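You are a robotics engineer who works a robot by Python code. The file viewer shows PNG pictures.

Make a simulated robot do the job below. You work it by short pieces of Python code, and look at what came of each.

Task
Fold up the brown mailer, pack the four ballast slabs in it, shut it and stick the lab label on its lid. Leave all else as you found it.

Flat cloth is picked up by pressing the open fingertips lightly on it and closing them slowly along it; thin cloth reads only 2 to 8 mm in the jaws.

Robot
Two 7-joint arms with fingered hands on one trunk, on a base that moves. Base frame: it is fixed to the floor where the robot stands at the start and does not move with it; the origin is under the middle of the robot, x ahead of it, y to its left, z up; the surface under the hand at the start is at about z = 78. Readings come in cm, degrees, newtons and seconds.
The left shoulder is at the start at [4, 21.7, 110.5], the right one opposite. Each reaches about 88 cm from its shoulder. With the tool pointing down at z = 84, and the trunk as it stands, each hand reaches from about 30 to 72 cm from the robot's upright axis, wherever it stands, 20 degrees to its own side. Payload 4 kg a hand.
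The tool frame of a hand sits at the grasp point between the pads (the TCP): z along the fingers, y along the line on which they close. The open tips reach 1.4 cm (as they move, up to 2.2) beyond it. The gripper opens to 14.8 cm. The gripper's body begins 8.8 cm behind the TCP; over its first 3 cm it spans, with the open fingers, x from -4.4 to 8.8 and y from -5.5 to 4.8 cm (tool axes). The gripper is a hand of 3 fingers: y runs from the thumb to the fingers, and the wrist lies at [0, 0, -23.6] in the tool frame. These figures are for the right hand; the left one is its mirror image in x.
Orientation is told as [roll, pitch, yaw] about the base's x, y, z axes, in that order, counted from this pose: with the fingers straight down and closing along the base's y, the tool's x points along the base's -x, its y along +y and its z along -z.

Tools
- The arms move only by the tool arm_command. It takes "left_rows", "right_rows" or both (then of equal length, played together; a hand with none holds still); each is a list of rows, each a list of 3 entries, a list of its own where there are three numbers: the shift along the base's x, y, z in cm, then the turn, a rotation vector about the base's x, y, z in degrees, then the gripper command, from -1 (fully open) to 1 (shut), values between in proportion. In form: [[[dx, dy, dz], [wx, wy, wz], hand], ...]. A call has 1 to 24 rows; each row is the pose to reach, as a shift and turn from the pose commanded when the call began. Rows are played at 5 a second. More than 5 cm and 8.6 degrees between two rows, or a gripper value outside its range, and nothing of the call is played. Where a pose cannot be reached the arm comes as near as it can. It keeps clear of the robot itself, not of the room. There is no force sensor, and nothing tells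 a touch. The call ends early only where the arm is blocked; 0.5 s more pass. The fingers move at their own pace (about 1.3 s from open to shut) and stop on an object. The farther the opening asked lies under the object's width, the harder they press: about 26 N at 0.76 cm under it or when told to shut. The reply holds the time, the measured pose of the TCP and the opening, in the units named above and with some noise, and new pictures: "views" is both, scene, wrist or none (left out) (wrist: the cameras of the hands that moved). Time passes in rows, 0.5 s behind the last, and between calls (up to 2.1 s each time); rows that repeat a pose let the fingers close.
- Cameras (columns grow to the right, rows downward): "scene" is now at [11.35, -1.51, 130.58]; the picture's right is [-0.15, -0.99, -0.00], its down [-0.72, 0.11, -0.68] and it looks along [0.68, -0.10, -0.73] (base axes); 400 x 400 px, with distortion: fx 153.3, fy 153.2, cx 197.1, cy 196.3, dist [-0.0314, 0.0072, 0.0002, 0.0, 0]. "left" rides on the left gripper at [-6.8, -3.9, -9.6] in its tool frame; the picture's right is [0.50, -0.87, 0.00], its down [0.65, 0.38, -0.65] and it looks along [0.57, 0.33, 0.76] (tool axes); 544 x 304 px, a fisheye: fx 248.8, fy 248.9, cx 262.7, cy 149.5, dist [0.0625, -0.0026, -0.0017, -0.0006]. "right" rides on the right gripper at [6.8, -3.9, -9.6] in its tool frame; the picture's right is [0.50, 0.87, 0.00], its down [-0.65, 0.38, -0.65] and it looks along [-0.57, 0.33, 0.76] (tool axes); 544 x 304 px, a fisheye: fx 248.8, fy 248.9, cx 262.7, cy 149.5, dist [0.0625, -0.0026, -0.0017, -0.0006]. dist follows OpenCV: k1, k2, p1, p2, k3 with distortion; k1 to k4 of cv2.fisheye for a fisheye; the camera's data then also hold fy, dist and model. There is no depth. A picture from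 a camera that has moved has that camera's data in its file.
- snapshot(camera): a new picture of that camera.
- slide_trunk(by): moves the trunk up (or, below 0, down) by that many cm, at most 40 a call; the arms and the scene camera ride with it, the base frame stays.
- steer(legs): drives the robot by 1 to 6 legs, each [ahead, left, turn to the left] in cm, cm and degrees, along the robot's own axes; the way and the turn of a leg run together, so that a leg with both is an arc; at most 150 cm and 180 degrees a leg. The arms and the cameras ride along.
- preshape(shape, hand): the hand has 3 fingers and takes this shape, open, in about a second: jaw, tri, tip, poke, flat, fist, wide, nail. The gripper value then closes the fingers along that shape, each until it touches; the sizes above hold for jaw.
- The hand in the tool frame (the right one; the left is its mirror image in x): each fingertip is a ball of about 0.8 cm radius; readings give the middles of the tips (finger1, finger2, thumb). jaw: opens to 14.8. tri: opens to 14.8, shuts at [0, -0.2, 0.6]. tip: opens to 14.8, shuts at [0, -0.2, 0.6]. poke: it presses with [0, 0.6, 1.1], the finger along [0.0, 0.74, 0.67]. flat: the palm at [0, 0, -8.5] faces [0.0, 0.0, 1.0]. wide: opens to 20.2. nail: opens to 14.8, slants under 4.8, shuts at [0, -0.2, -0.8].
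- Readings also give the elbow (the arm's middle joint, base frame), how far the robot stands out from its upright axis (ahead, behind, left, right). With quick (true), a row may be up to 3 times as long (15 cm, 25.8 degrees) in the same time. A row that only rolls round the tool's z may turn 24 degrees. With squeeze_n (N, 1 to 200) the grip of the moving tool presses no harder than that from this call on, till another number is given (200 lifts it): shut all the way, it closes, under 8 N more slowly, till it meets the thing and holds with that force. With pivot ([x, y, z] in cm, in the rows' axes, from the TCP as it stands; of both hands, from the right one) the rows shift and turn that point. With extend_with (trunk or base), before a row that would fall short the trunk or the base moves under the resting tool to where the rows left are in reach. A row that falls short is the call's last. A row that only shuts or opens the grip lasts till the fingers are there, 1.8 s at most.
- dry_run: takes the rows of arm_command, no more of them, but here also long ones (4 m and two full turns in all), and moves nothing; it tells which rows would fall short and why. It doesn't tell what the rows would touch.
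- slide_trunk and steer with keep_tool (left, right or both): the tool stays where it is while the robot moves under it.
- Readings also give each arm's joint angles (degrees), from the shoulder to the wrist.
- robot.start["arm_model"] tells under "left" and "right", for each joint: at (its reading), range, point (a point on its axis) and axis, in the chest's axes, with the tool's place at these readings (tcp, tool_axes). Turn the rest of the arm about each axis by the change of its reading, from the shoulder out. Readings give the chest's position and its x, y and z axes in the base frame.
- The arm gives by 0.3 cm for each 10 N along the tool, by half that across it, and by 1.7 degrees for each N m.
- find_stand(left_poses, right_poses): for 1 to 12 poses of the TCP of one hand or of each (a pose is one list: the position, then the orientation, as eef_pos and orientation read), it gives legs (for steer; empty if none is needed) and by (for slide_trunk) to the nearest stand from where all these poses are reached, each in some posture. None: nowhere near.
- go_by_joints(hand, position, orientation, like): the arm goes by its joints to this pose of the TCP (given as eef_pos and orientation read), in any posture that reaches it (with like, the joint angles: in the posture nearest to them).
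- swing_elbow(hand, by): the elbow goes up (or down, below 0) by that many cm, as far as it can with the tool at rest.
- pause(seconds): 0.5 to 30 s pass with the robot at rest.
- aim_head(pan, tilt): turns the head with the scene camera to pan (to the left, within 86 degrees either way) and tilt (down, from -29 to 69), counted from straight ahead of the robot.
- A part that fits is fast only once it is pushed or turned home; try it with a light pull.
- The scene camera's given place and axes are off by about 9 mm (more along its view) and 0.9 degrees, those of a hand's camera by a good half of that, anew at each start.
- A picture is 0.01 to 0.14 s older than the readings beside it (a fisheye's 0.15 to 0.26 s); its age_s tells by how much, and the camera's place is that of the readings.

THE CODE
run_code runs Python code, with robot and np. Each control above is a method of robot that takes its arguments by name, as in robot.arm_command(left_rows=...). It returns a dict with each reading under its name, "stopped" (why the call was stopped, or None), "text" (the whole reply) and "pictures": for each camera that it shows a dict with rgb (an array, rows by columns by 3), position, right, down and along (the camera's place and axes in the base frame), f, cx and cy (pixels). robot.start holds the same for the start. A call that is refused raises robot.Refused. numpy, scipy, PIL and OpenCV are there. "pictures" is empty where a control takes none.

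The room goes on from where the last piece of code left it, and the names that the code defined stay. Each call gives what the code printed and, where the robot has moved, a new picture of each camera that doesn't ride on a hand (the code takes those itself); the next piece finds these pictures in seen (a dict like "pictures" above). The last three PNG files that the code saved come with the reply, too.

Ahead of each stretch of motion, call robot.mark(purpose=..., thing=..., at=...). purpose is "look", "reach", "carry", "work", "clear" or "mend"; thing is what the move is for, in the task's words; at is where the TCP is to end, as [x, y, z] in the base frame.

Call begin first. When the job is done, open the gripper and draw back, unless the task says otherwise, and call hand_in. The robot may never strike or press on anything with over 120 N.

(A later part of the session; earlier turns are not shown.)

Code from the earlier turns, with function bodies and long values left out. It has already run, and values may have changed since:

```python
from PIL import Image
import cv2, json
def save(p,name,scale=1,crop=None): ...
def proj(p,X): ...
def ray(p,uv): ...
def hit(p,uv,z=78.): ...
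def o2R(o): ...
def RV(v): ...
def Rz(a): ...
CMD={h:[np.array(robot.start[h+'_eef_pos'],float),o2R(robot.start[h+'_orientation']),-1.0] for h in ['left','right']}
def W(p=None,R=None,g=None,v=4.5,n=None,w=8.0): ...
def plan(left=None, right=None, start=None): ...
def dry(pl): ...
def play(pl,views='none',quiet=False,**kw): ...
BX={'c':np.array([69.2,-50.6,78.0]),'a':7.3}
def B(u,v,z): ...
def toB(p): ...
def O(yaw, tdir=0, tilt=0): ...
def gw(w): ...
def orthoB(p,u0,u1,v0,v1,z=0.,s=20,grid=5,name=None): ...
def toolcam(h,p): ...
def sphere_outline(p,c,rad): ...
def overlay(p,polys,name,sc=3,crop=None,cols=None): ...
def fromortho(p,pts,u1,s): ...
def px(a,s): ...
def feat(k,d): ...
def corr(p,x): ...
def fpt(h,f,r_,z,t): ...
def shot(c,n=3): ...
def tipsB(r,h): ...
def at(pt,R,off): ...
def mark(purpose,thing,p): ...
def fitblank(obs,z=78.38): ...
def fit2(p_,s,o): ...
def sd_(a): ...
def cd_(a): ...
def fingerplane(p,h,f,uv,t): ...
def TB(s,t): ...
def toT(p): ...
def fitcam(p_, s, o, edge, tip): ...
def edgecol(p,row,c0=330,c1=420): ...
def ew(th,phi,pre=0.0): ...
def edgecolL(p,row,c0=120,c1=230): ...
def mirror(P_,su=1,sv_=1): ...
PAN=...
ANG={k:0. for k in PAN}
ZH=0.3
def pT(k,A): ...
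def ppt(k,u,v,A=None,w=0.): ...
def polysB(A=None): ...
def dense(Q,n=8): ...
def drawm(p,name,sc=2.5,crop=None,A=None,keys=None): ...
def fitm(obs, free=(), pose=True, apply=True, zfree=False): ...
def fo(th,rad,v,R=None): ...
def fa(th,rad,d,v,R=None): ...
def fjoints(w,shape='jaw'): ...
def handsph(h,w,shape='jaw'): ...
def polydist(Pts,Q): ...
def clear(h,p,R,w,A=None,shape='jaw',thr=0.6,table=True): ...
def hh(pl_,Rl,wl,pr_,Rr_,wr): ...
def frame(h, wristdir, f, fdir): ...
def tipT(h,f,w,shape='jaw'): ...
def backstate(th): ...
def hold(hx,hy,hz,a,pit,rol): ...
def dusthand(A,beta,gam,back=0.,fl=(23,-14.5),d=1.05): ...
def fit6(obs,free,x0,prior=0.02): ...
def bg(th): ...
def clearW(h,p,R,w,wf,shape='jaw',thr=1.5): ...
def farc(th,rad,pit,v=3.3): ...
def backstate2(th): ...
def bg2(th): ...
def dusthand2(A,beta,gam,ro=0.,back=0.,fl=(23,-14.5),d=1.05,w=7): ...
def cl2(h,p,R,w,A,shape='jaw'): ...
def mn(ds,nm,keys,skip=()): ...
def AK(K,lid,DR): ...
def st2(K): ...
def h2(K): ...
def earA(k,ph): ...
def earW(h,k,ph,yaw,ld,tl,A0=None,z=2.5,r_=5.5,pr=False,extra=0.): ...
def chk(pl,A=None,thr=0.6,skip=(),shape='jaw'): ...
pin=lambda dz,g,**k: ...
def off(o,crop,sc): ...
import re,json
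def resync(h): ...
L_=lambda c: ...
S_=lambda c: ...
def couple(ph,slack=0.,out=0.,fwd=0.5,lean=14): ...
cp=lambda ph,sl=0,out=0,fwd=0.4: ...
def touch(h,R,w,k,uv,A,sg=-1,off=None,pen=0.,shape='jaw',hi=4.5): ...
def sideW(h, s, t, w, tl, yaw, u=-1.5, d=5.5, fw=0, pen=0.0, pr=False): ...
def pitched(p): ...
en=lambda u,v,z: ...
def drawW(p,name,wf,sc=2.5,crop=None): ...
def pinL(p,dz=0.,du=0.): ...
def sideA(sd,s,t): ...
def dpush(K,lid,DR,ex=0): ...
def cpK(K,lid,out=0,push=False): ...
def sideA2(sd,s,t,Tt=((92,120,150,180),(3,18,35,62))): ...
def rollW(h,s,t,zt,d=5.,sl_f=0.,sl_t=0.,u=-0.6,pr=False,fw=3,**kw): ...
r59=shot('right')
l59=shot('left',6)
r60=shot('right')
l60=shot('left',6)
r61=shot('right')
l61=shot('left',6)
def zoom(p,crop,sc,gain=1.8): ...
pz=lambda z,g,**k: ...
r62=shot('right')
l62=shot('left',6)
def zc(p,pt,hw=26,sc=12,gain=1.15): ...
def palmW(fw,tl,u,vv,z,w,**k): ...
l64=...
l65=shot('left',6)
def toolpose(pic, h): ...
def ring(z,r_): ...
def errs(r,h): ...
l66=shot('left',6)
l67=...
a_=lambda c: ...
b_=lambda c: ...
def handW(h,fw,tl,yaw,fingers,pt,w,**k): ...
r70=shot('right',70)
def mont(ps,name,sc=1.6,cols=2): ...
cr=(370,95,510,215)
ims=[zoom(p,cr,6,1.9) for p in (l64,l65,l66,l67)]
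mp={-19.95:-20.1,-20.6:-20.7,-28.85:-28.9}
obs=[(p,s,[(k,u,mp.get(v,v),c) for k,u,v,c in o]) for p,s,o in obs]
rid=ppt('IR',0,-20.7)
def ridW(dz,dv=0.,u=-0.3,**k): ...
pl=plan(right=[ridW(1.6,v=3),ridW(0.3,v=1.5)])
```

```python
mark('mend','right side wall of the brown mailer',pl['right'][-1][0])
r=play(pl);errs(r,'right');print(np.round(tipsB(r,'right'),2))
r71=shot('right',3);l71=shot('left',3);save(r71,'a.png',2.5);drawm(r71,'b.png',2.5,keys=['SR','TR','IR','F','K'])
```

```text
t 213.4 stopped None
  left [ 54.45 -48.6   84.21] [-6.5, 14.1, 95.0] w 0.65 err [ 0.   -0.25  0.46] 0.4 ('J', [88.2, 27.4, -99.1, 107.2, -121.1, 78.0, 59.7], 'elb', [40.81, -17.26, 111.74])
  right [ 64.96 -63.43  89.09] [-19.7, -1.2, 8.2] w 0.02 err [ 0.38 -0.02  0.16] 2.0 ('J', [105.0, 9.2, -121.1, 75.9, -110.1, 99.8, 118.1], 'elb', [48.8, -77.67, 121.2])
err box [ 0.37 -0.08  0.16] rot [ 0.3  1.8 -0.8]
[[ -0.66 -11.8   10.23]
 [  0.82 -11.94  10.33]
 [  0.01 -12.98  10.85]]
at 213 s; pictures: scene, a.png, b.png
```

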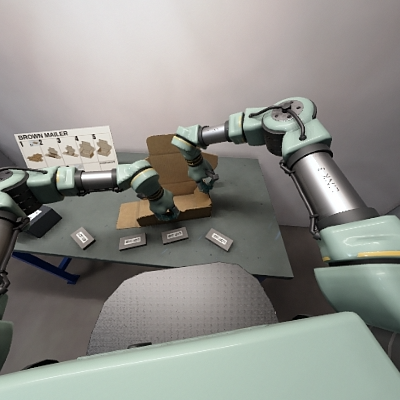

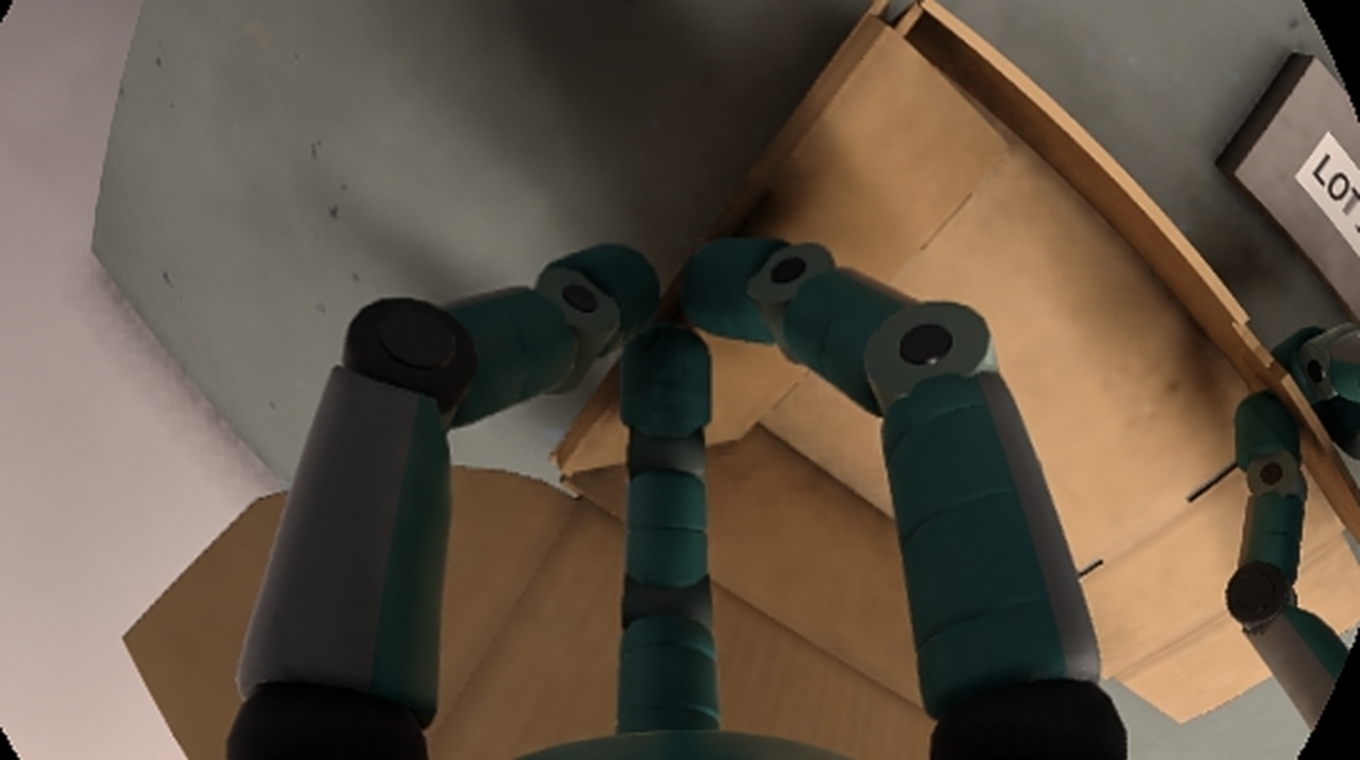

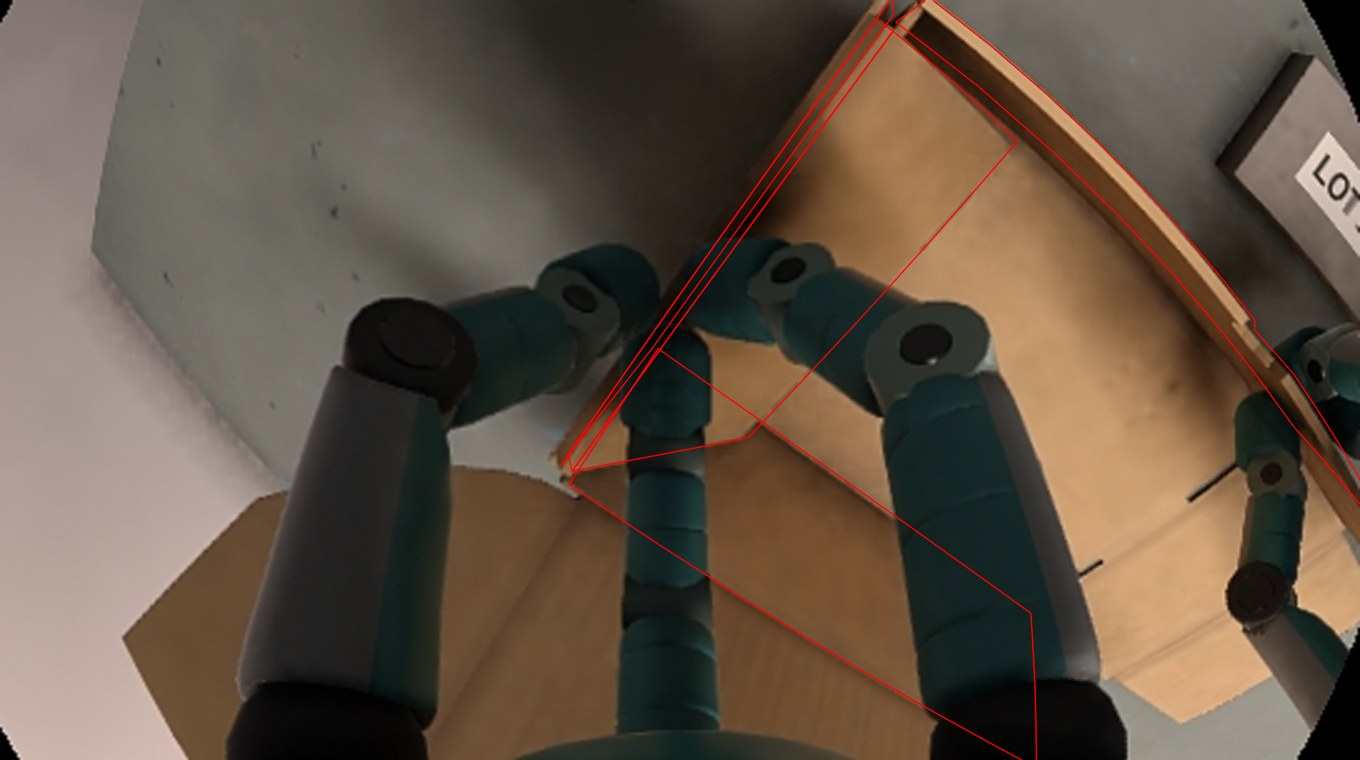

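```python
T_=tipsB(r,'right');print(np.round(proj(r71,[B(*t) for t in T_])*2.5), toB(r71['position']))
im=zoom(r71,(200,70,340,210),7,1.4).copy()
for t in T_:
    for dz in (0,-1):
        q=(proj(r71,[B(*(t+[0,0,dz]))])[0]-[200,70]+.5)*7;cv2.circle(im,(int(q[0]),int(q[1])),4,(255,255*(dz<0),0),-1)
Image.fromarray(im).save('a.png')
Image.fromarray(zoom(r71,(310,0,410,70),10,1.2)).save('b.png')
for c in [(893,27),(566,476)]:
    d_=ray(r71,px(c,2.5)) ;print(toB(hit(r71,px(c,2.5),78+9.1)))
```

```text
[[695. 296.]
 [655. 342.]
 [625. 298.]] [ -6.9  -12.16  21.9 ]
[[ -7.26 -11.77   9.1 ]]
[[  7.56 -11.78   9.1 ]]
at 213 s; pictures: a.png, b.png
```

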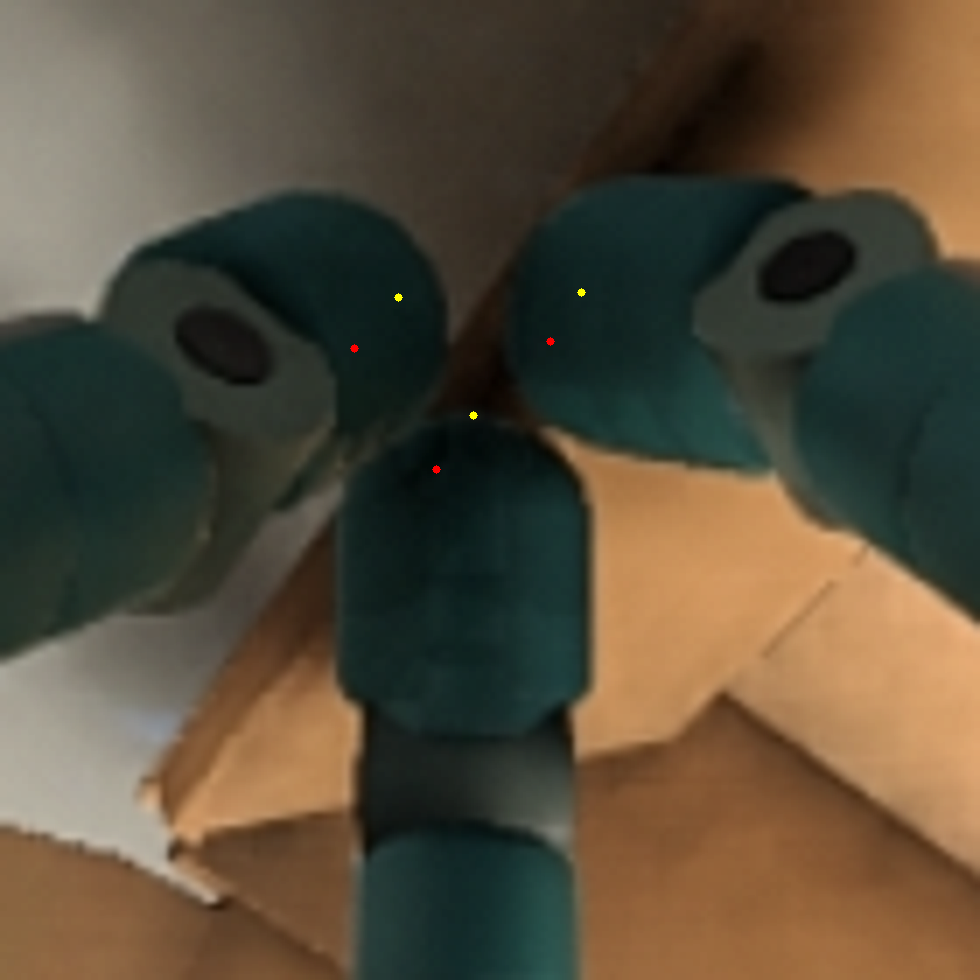

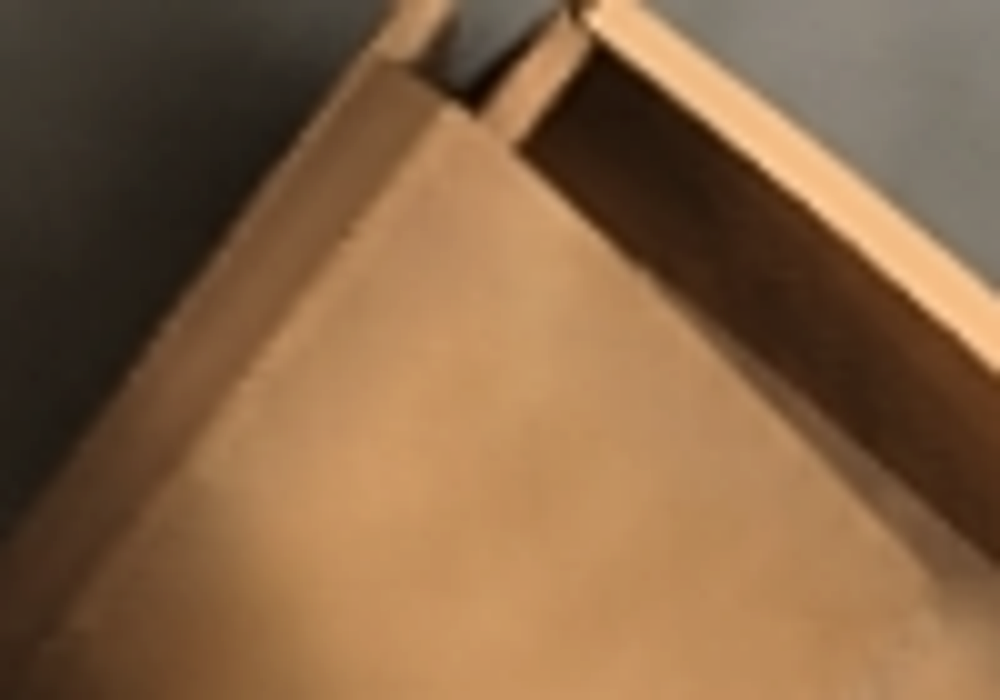

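```python
pl=plan(right=[ridW(-0.2,0.05,v=0.5),ridW(-1.1,0.55,v=0.4)])
mark('mend','right side wall of the brown mailer',pl['right'][-1][0])
r=play(pl);errs(r,'right');print(np.round(tipsB(r,'right'),2))
r72=shot('right',3);l72=shot('left',3);save(r72,'a.png',2.5);save(l72,'b.png',2.5)
```

```text
t 214.9 stopped None
  left [ 54.42 -48.6   84.21] [-6.6, 14.2, 95.0] w 0.65 err [-0.03 -0.25  0.46] 0.5 ('J', [88.1, 27.3, -99.1, 107.1, -121.1, 77.9, 59.6], 'elb', [40.86, -17.53, 111.39])
  right [ 64.56 -62.7   88.41] [-19.8, -1.7, 8.3] w 0.02 err [0.07 0.17 0.88] 1.5 ('J', [103.9, 8.3, -121.0, 75.3, -110.6, 99.3, 119.0], 'elb', [48.98, -77.06, 120.61])
err box [0.09 0.16 0.88] rot [ 0.2  1.3 -0.7]
[[ -0.77 -11.14   9.7 ]
 [  0.29 -11.23   9.79]
 [ -0.23 -12.05  10.01]]
at 215 s; pictures: scene, a.png, b.png
```

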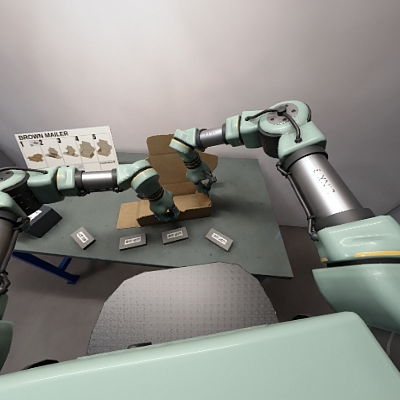

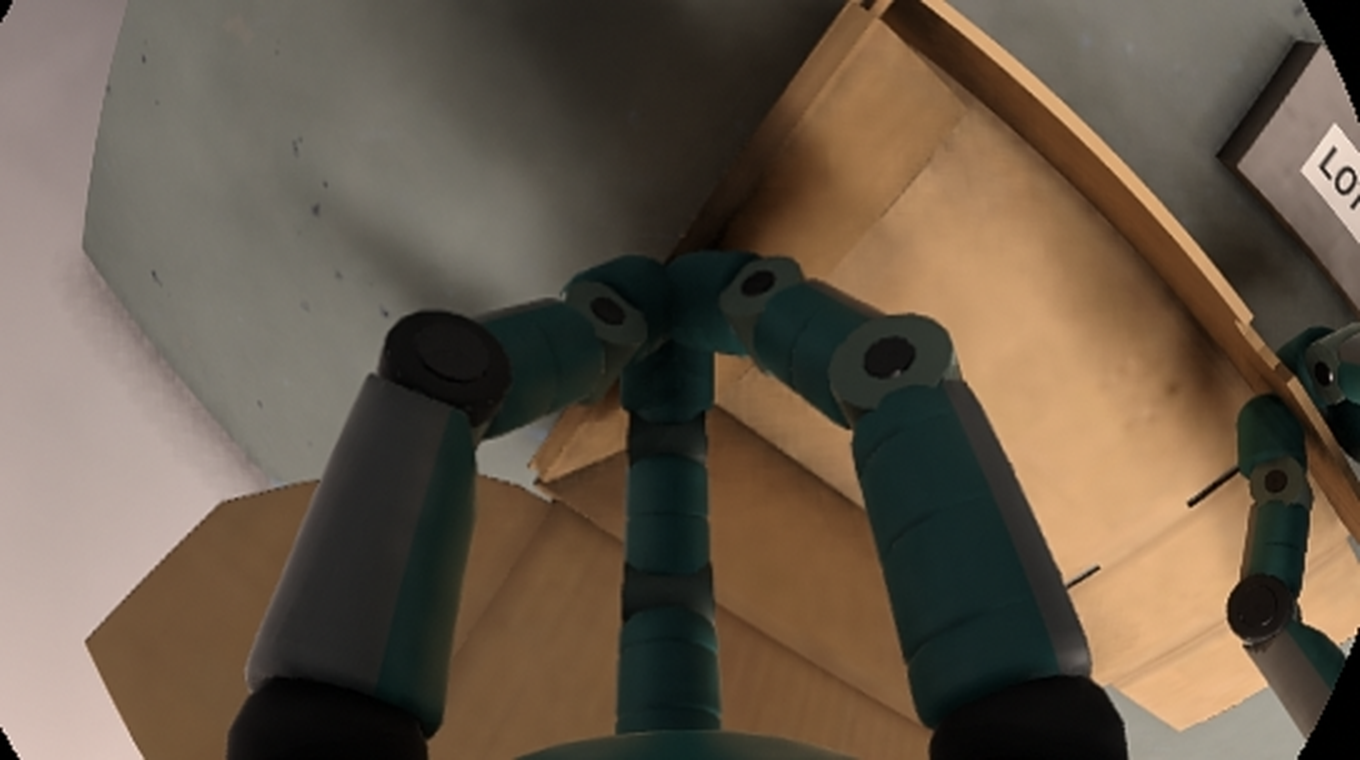

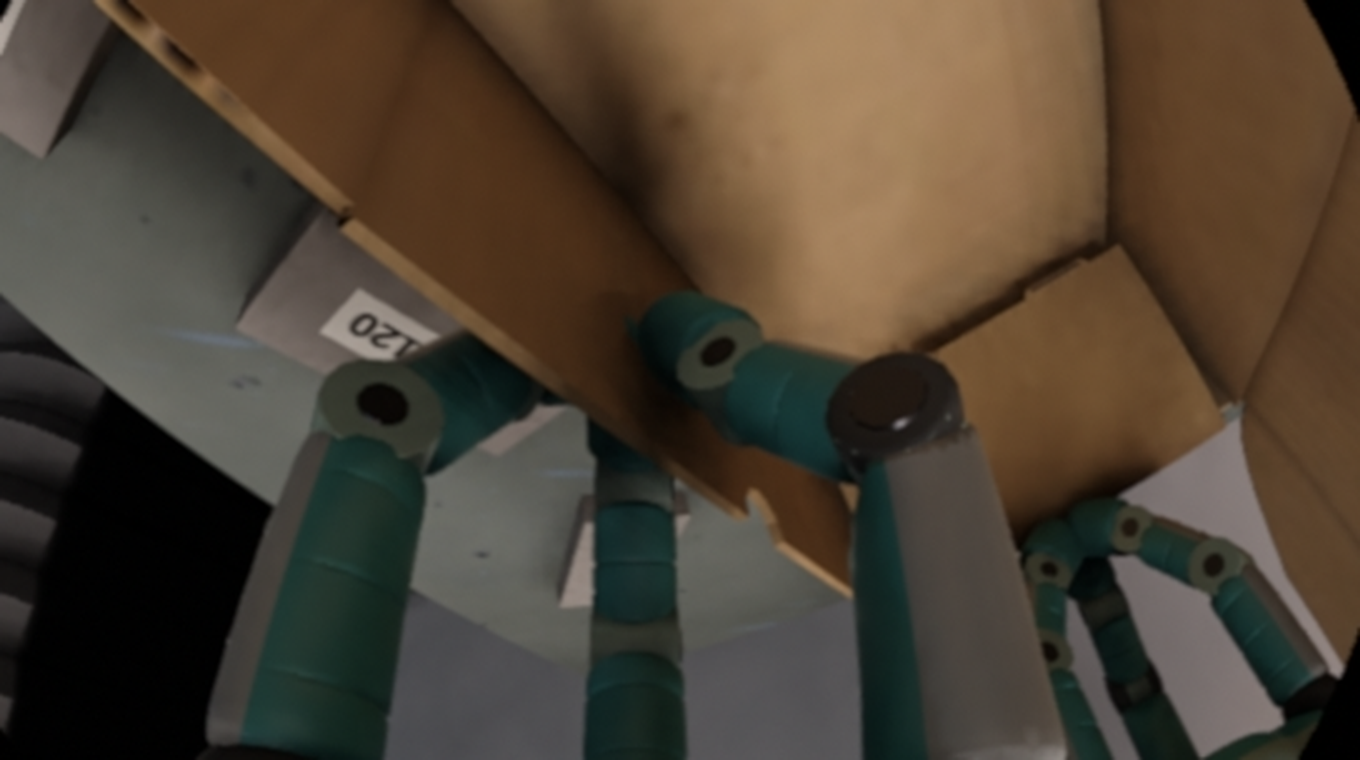

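```python
o71=[(r71,2.5,[('IR',-7.13,-28.9,(1010,143)),('IR',7.13,-28.9,(740,439)),('IR',-7.2,-20.7,(890,27)),('IR',7.2,-20.7,(566,474)),('SR',7.8,-20.1,(553,458)),('F',-15.97,-11.55,(922,2))])]
fitm(o71,['SR','TR','IR'],apply=False)
o72=[(r72,2.5,[('IR',-7.13,-28.9,(965,105)),('IR',-7.2,-20.7,(880,19)),('IR',7.2,-20.7,(541,480)),('SR',7.8,-20.1,(530,464)),('SR',-7.2,-20.1,(853,5))]),(l72,2.5,[('IR',7.13,-28.9,(1118,245)),('IR',7.2,-20.7,(1226,424))])]
fitm(o72,['SR','TR','IR'],pose=False,apply=False)
Image.fromarray(np.hstack([zoom(r72,(300,0,400,70),9,1.2),zoom(r72,(190,150,260,220),9,1.2)])).save('b.png')
```

```text
pose [ 63.25 -51.59] 8.55 {'SR': 87.5, 'TR': 44.0, 'IR': 101.3} dz [0.09] res [ 0.5 -0.1  0.3 -0.9 -1.   3.  -0.4 -1.2  0.   2.9  0.6 -1. ]
pose [ 63.08 -51.5 ] 9.04 {'SR': 88.8, 'TR': 57.9, 'IR': 98.7} dz [0.31 0.37] res [ 1.1 -3.6 -1.1 -0.6  3.8  0.   1.8  4.1  0.4 -1.4 -0.5 -0.8 -0.8  2.5]
at 215 s; pictures: b.png
```

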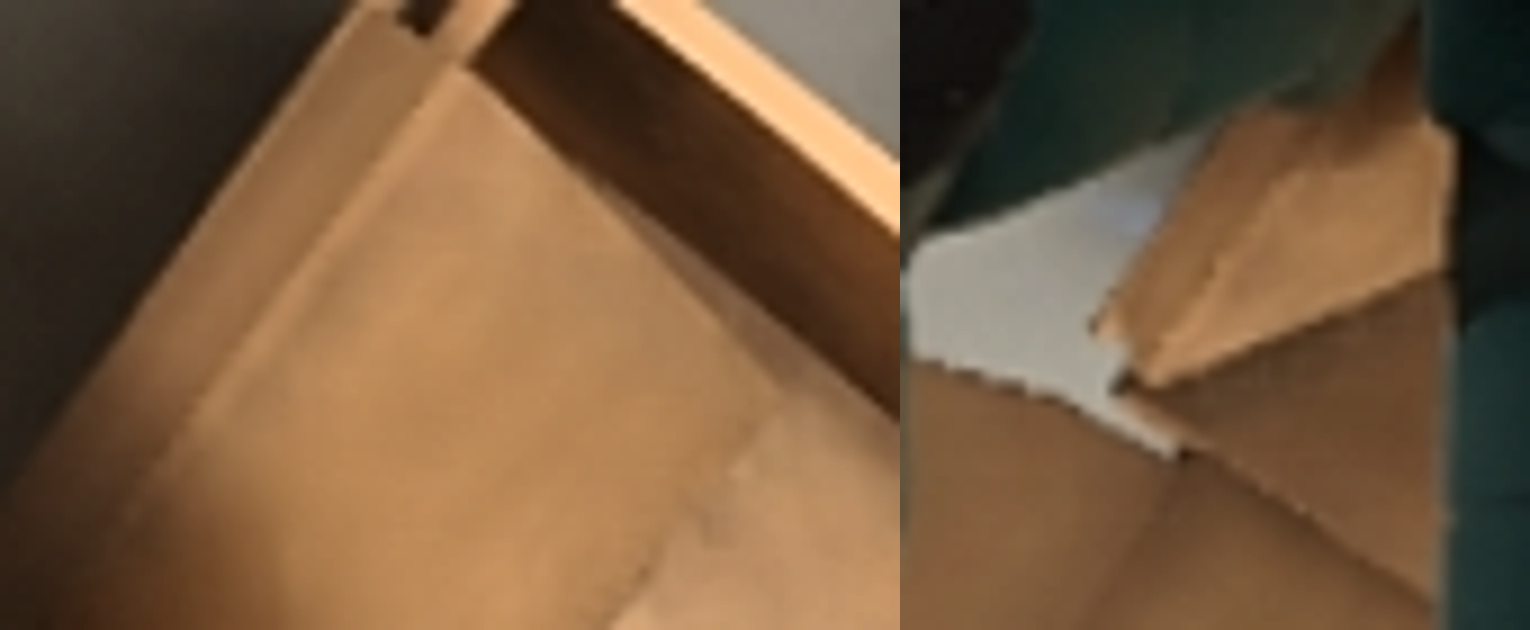

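```python
pl=plan(right=[ridW(-2.05,0.55,v=0.35)])
mark('mend','right side wall of the brown mailer',pl['right'][-1][0])
r=play(pl);errs(r,'right');print(np.round(tipsB(r,'right'),2))
r73=shot('right',3);l73=shot('left',3);save(r73,'a.png',2.5);save(l73,'b.png',2.5)
```

```text
t 215.8 stopped None
  left [ 54.49 -48.4   84.27] [-6.7, 14.2, 94.9] w 0.65 err [ 0.04 -0.05  0.52] 0.4 ('J', [88.0, 27.2, -99.1, 106.8, -121.1, 77.8, 59.5], 'elb', [40.63, -17.54, 111.68])
  right [ 64.71 -62.5   88.02] [-19.8, -1.8, 8.3] w 0.02 err [0.22 0.37 1.44] 1.4 ('J', [103.4, 8.0, -121.0, 74.8, -110.8, 99.0, 119.3], 'elb', [48.79, -77.09, 120.4])
err box [0.27 0.33 1.44] rot [ 0.2  1.2 -0.7]
[[ -0.55 -11.23   9.54]
 [  0.51 -11.09   9.42]
 [ -0.07 -12.05   9.68]]
at 216 s; pictures: scene, a.png, b.png
```

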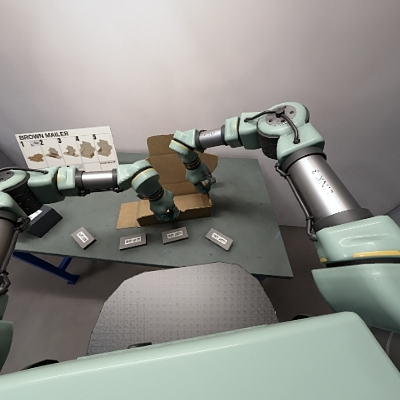

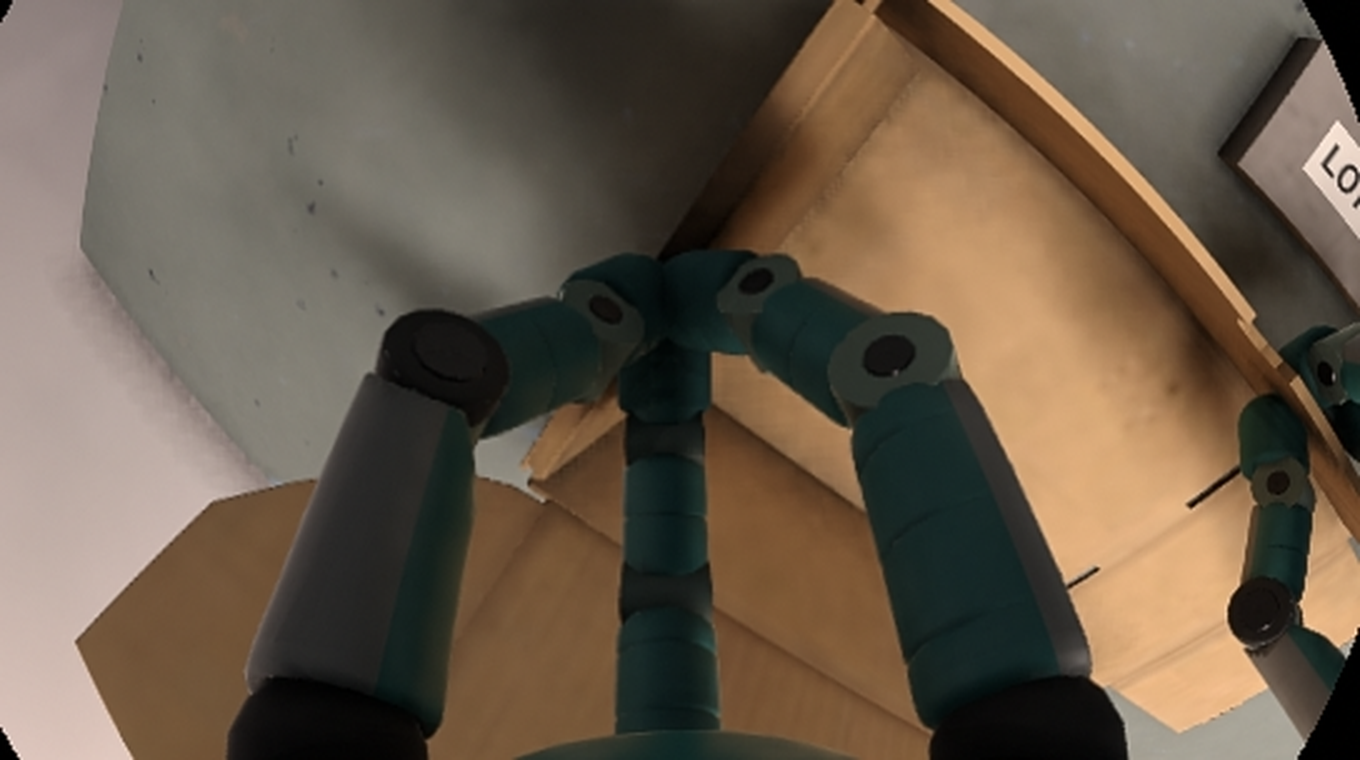

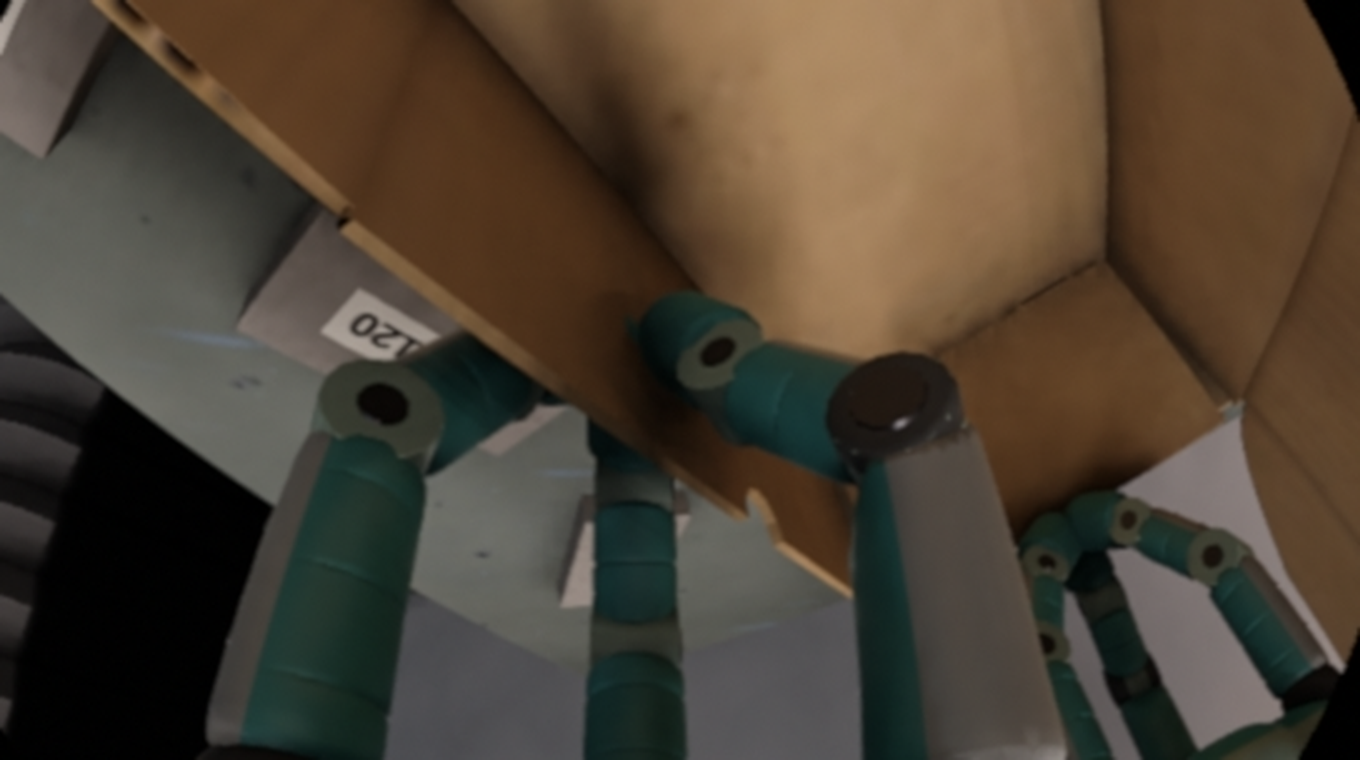

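```python
o73=[(r73,2.5,[('IR',-7.13,-28.9,(922,66)),('IR',-7.2,-20.7,(872,14)),('IR',7.2,-20.7,(535,479)),('SR',7.8,-20.1,(523,464)),('SR',-7.2,-20.1,(843,3))]),(l73,2.5,[('IR',7.13,-28.9,(1102,261)),('IR',7.2,-20.7,(1226,418))])]
fitm(o73,['SR','TR','IR'],pose=False,apply=False)
Image.fromarray(np.hstack([zoom(r73,(290,0,400,110),8,1.2),zoom(l73,(370,80,480,190),8,1.5)])).save('b.png')
```

```text
pose [ 63.08 -51.5 ] 9.04 {'SR': 88.7, 'TR': 67.6, 'IR': 100.1} dz [0.2  0.19] res [ 0.3 -2.8 -0.6 -1.   3.6  0.1  1.   4.1  0.7 -3.8  0.7 -3.5 -2.2  2. ]
at 216 s; pictures: b.png
```

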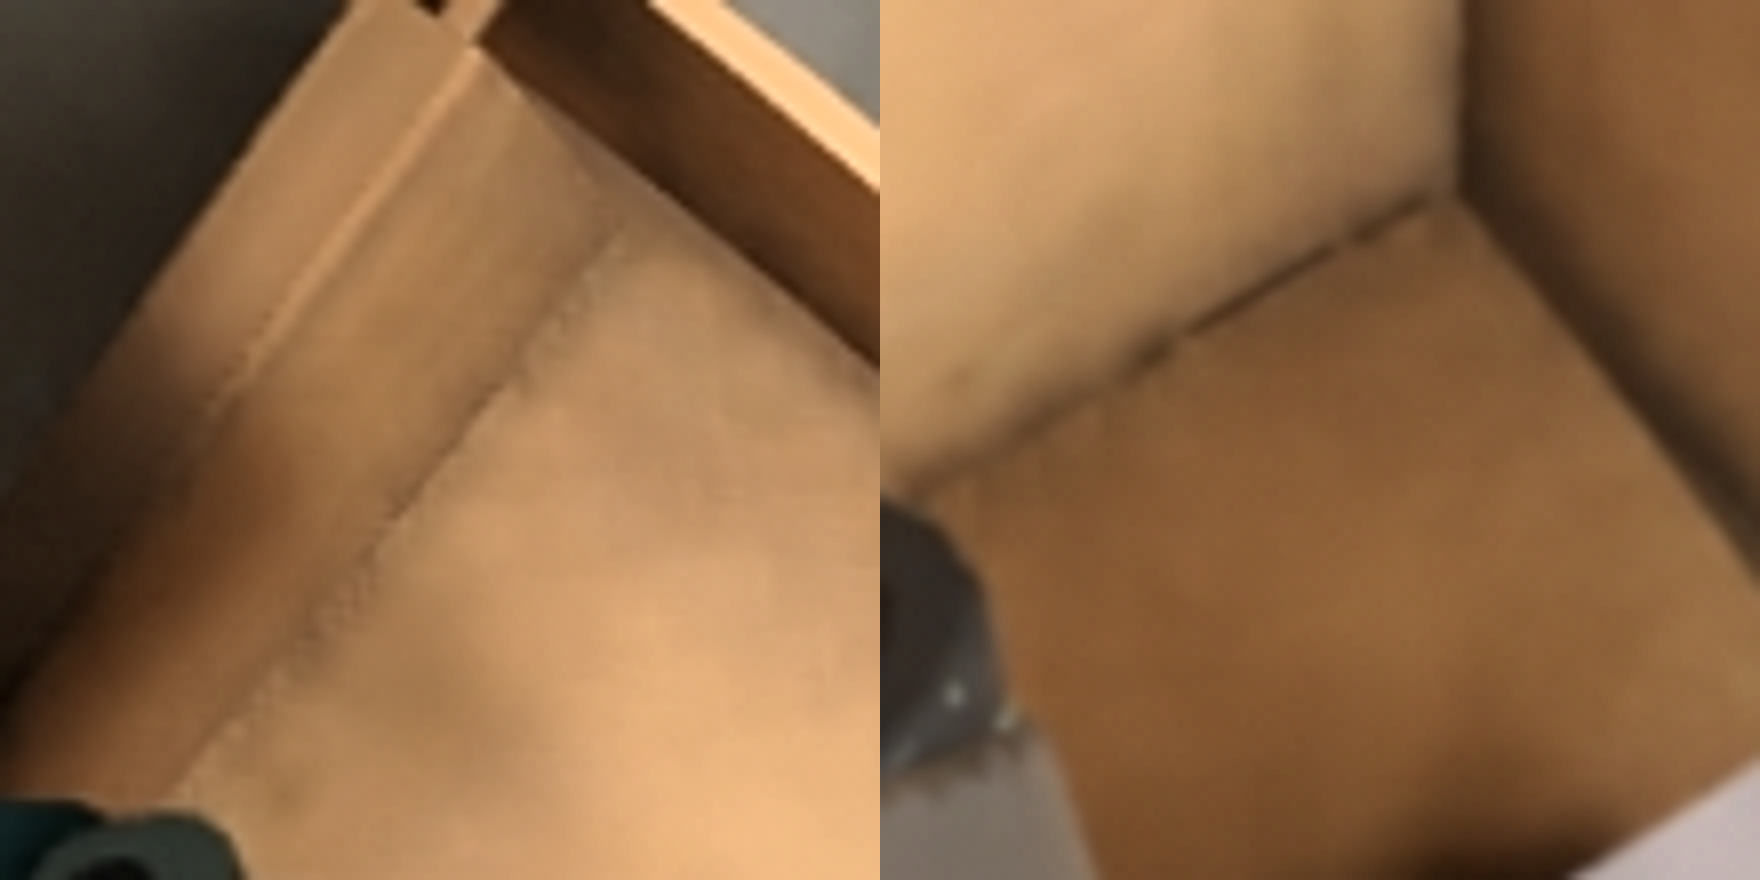

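```python
pl=plan(right=[ridW(-2.8,0.45,v=0.3)])
mark('mend','right side wall of the brown mailer',pl['right'][-1][0])
r=play(pl);errs(r,'right');print(np.round(tipsB(r,'right'),2))
r74=shot('right',3);l74=shot('left',3);save(r74,'a.png',2.5)
Image.fromarray(np.hstack([zoom(r74,(290,0,400,110),8,1.2),zoom(l74,(370,80,480,190),8,1.5)])).save('b.png')
```

```text
t 216.7 stopped None
  left [ 54.48 -48.39  84.27] [-6.8, 14.2, 94.8] w 0.65 err [ 0.03 -0.04  0.52] 0.5 ('J', [87.9, 27.1, -99.1, 106.6, -121.0, 77.7, 59.3], 'elb', [40.58, -17.75, 111.49])
  right [ 64.64 -62.23  88.12] [-19.8, -2.0, 8.2] w 0.02 err [0.13 0.74 2.29] 1.3 ('J', [103.2, 7.8, -121.0, 74.4, -110.9, 98.9, 119.2], 'elb', [49.14, -76.74, 119.9])
err box [0.24 0.71 2.29] rot [ 0.2  1.  -0.8]
[[ -0.68 -11.01   9.69]
 [  0.38 -10.93   9.62]
 [ -0.09 -11.7    9.64]]
at 217 s; pictures: scene, a.png, b.png
```

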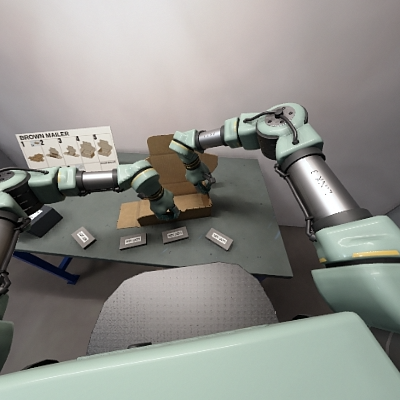

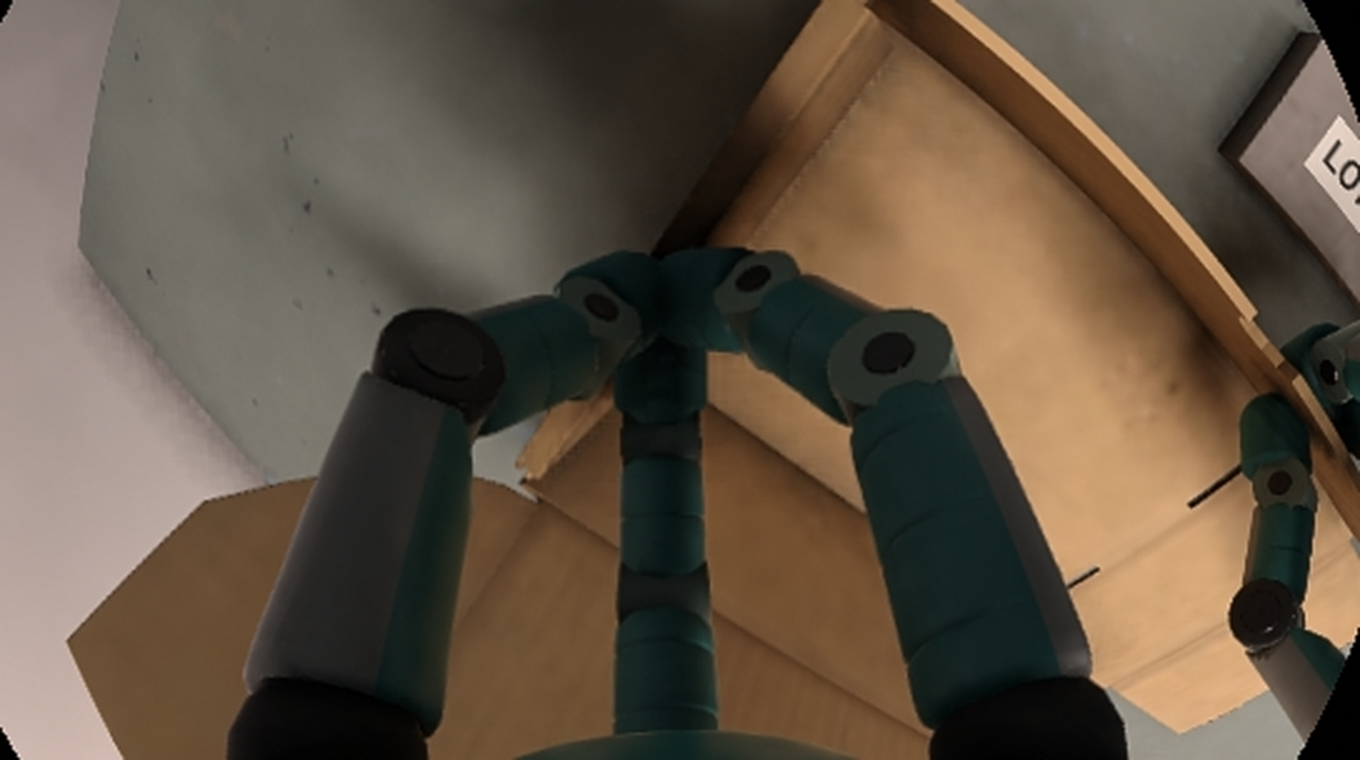

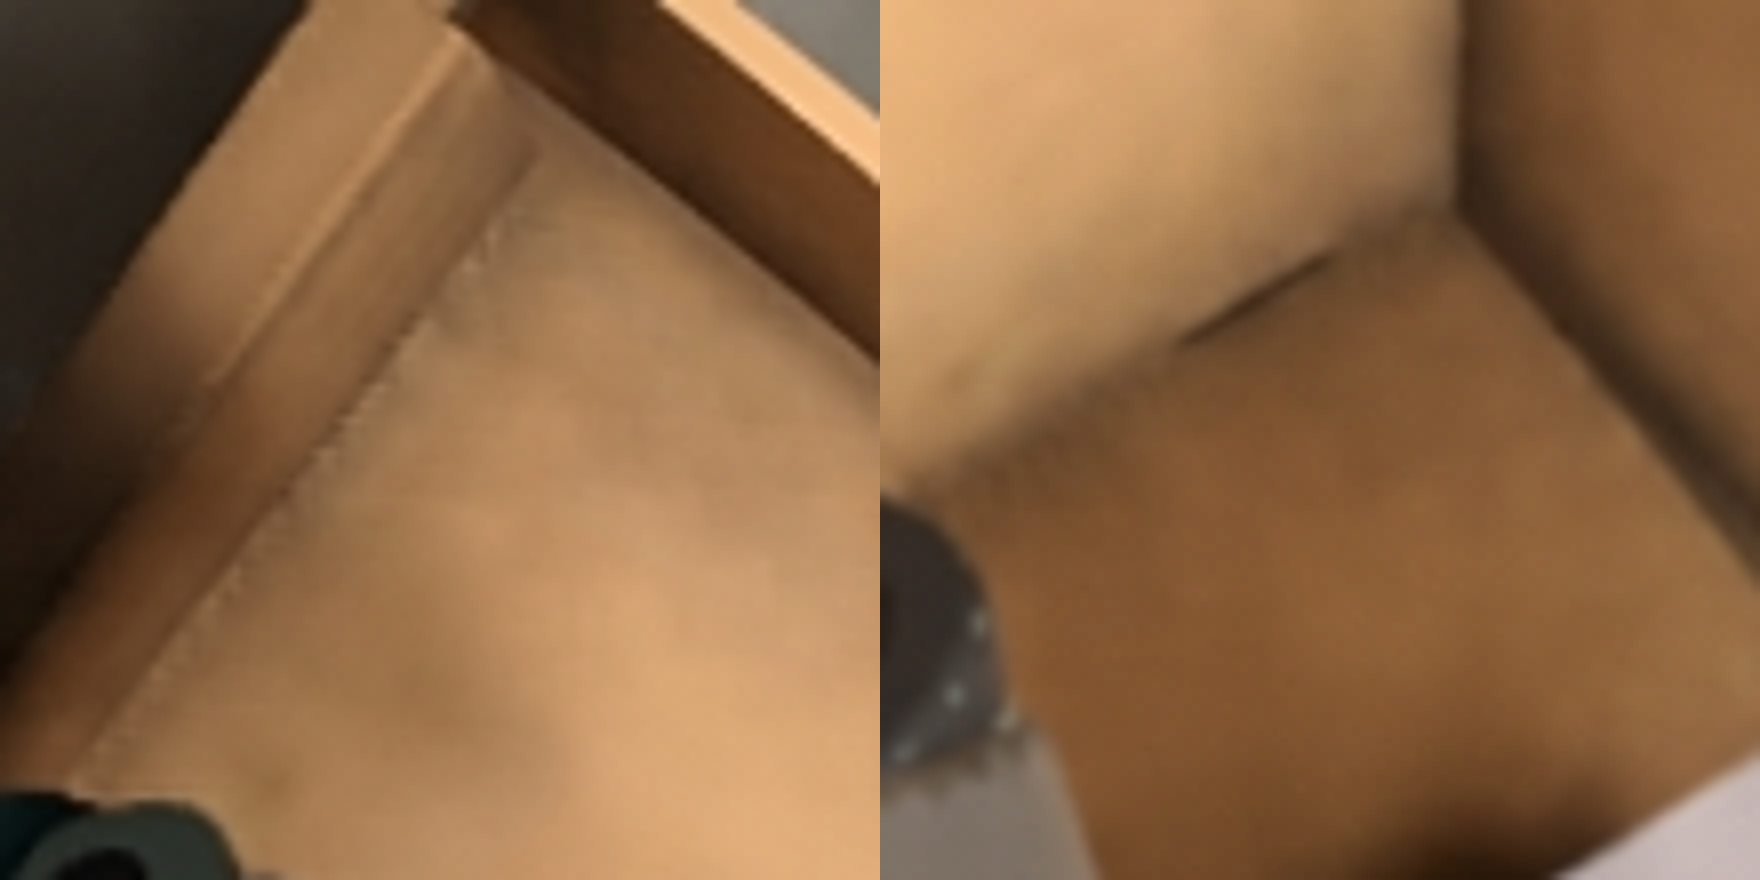

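```python
o74=[(r74,2.5,[('IR',-7.13,-28.9,((290+538/8)*2.5,(152/8)*2.5)),('IR',-7.2,-20.7,((290+455/8)*2.5,(25/8)*2.5)),('IR',7.2,-20.7,(530,479)),('SR',7.8,-20.1,(517,464))]),(l74,2.5,[('IR',7.13,-28.9,((370+560/8)*2.5,(80+215/8)*2.5))])]
fitm(o74,['SR','TR','IR'],pose=False,apply=False)
print(toB(r74['position']))
for nm,p_,c in (('r73',r73,(290+625/8,225/8)),('r73',r73,(290+180/8,790/8)),('r74',r74,(290+538/8,152/8)),('r74',r74,(290+85/8,765/8)),('l74',l74,(370+300/8,80+347/8)),('l74',l74,(370+455/8,80+252/8)),('l73',l73,(370+315/8,80+335/8)),('l73',l73,(370+455/8,80+248/8))):
    print(nm,np.round(toB(hit(p_,np.array(c)-.5,78.3)),2))
print(np.round(toB(hit(r74,px((1189,504),2.5),78.3)),2),np.round(toB(hit(r74,px((1098,569),2.5),78.3)),2))
```

```text
pose [ 63.03 -51.5 ] 9.03 {'SR': 88.3, 'TR': 71.4, 'IR': 103.4} dz [0.25 0.18] res [ 0.4 -5.1 -1.3 -1.4  3.6  0.   1.   4.2  0.8 -0.9]
[ -7.   -11.13  20.65]
r73 [[-6.76 -9.27  0.3 ]]
r73 [[ 0.72 -9.33  0.3 ]]
r74 [[ -6.8  -10.24   0.3 ]]
r74 [[  1.09 -10.23   0.3 ]]
l74 [[  3.07 -10.9    0.3 ]]
l74 [[  5.65 -10.86   0.3 ]]
l73 [[  3.45 -11.08   0.3 ]]
l73 [[  5.8 -11.    0.3]]
[[-2.03 10.93  0.3 ]] [[ 3.05 11.1   0.3 ]]
at 217 s; pictures: none, as the robot has not moved
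```

```python
ANG.update(SR=88.6,TR=72,IR=102.5)
RLp=O(86,90,44)
def footW(t,out=0.,u=-0.8,d=5.6,R=None,**k):
    R=RLp if R is None else R
    A=dict(ANG);A['IR']=t-A['TR'];p,nm,dd=touch('left',R,0,'IR',(u,-(20.7+d)),A,hi=2.5)
    return W(p+Rz(BX['a'])@np.array([0,out,0]),R,1,**k)
pL,RL0,_=CMD['left']
up=np.array([0,0,1.])
w1=W(pL+up*0.8,RL0,gw(2.6),n=2)
w2=W(pL-RL0[:,2]*4.5+up*0.5,RL0,gw(2.6),v=3)
w3=W(B(-3.5,1.5,11.0),O(86,120,24),1,v=3.5)
w4=footW(174.5,2.2,v=3.5)
w5=footW(174.5,0.5,v=1.2)
pl=plan(left=[w1,w2,w3,w4,w5]);chk(pl,thr=0.9);d=dry(pl);print(np.round(toB(w5['p']),2))
```

```text
0  left [-8.   4.5  6.1] {'F:f1tip': -0.3, 'F:f2tip': -0.2, 'F:f1L1': 0.0, 'F:f2L1': 0.3, 'F:thtip': 0.6, 'F:f1L2': 0.7}
1  left [-8.   4.5  6.5] {'F:f1tip': -0.1, 'F:f2tip': 0.1, 'F:f1L1': 0.3, 'F:f2L1': 0.6, 'F:f1L2': 0.9}
2  left [-8.2  5.   8.6] {'F:f1tip': 0.0, 'F:f2tip': 0.2, 'F:f1L1': 0.4, 'F:f2L1': 0.9}
3  left [-8.4  5.6 10.6] {'F:f1tip': 0.5}
8  HH(1.3, 'f2L2', 'f1L3')
9  HH(0.8, 'f2L2', 'f1L2')
10  HH(0.0, 'f2L2', 'f1L2')
11  left [-0.8 -8.5  3.9] {'IR:f2tip': 0.5, 'IR:f2L1': 0.7} HH(-0.6, 'f2L2', 'f1L2')
12 rows; every row is in reach
left fingertips at the last pose, as now bent (base frame): [[63.1, -60.0, 81.3], [63.2, -60.7, 81.8], [64.5, -60.3, 81.6]]
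[-0.8  -8.46  3.88]
at 217 s; pictures: scene
```

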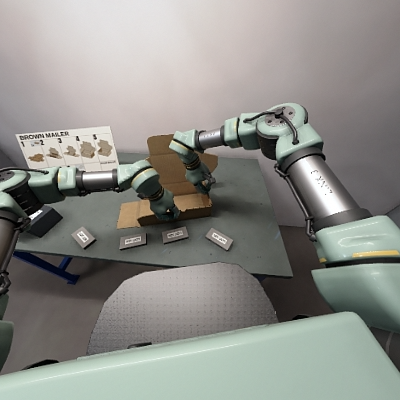

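```python
bu=Rz(BX['a'])@np.array([1,0,0.]);bv=Rz(BX['a'])@np.array([0,1,0.])
w1=W(pL+up*0.7-bu*0.1,RL0,gw(3.2),n=2)
w2=W(pL-RL0[:,2]*4.5+up*0.5-bu*0.2,RL0,gw(3.2),v=3)
w4=footW(174.5,2.2,d=6.0,v=3.5);w5=footW(174.5,0.4,d=6.0,v=1.0)
pl=plan(left=[w1,w2,w3,w4,w5])
pr_=np.array(r['right_eef_pos']);Rr_=o2R(r['right_orientation'])
print([hh(p,R,(1-g)*7.4,pr_,Rr_,0)[0] for p,R,g in pl['left']],[clear('left',p,R,(1-g)*7.4,thr=0.9) for p,R,g in pl['left']])
ok='every row' in dry(pl)['text'] and min(hh(p,R,(1-g)*7.4,pr_,Rr_,0)[0] for p,R,g in pl['left'])>0.9
if ok:
    mark('reach','foot of the right inner side panel',pl['left'][-1][0]);r=play(pl);errs(r,'left');errs(r,'right')
    r75=shot('right',3);l75=shot('left',3);save(r75,'a.png',2.5);save(l75,'b.png',2.5)
```

```text
[5.6, 5.5, 5.9, 6.5, 5.1, 3.8, 3.3, 2.6, 1.9, 1.8, 1.2, 0.6] [{'F:f1tip': -0.2, 'F:f2tip': -0.1, 'F:f1L1': 0.2, 'F:f2L1': 0.4, 'F:thtip': 0.7, 'F:f1L2': 0.8}, {'F:f1tip': 0.2, 'F:f2tip': 0.4, 'F:f1L1': 0.5, 'F:f2L1': 0.8}, {'F:f1tip': 0.3, 'F:f2tip': 0.6, 'F:f1L1': 0.7}, {'F:f1tip': 0.7}, {}, {}, {}, {}, {}, {}, {}, {'IR:f2tip': 0.4, 'IR:f2L1': 0.6, 'IR:thtip': 0.8}]
12 rows; every row is in reach
left fingertips at the last pose, as now bent (base frame): [[63.1, -60.0, 80.9], [63.2, -60.8, 81.4], [64.5, -60.3, 81.2]]
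at 217 s; pictures: scene
```

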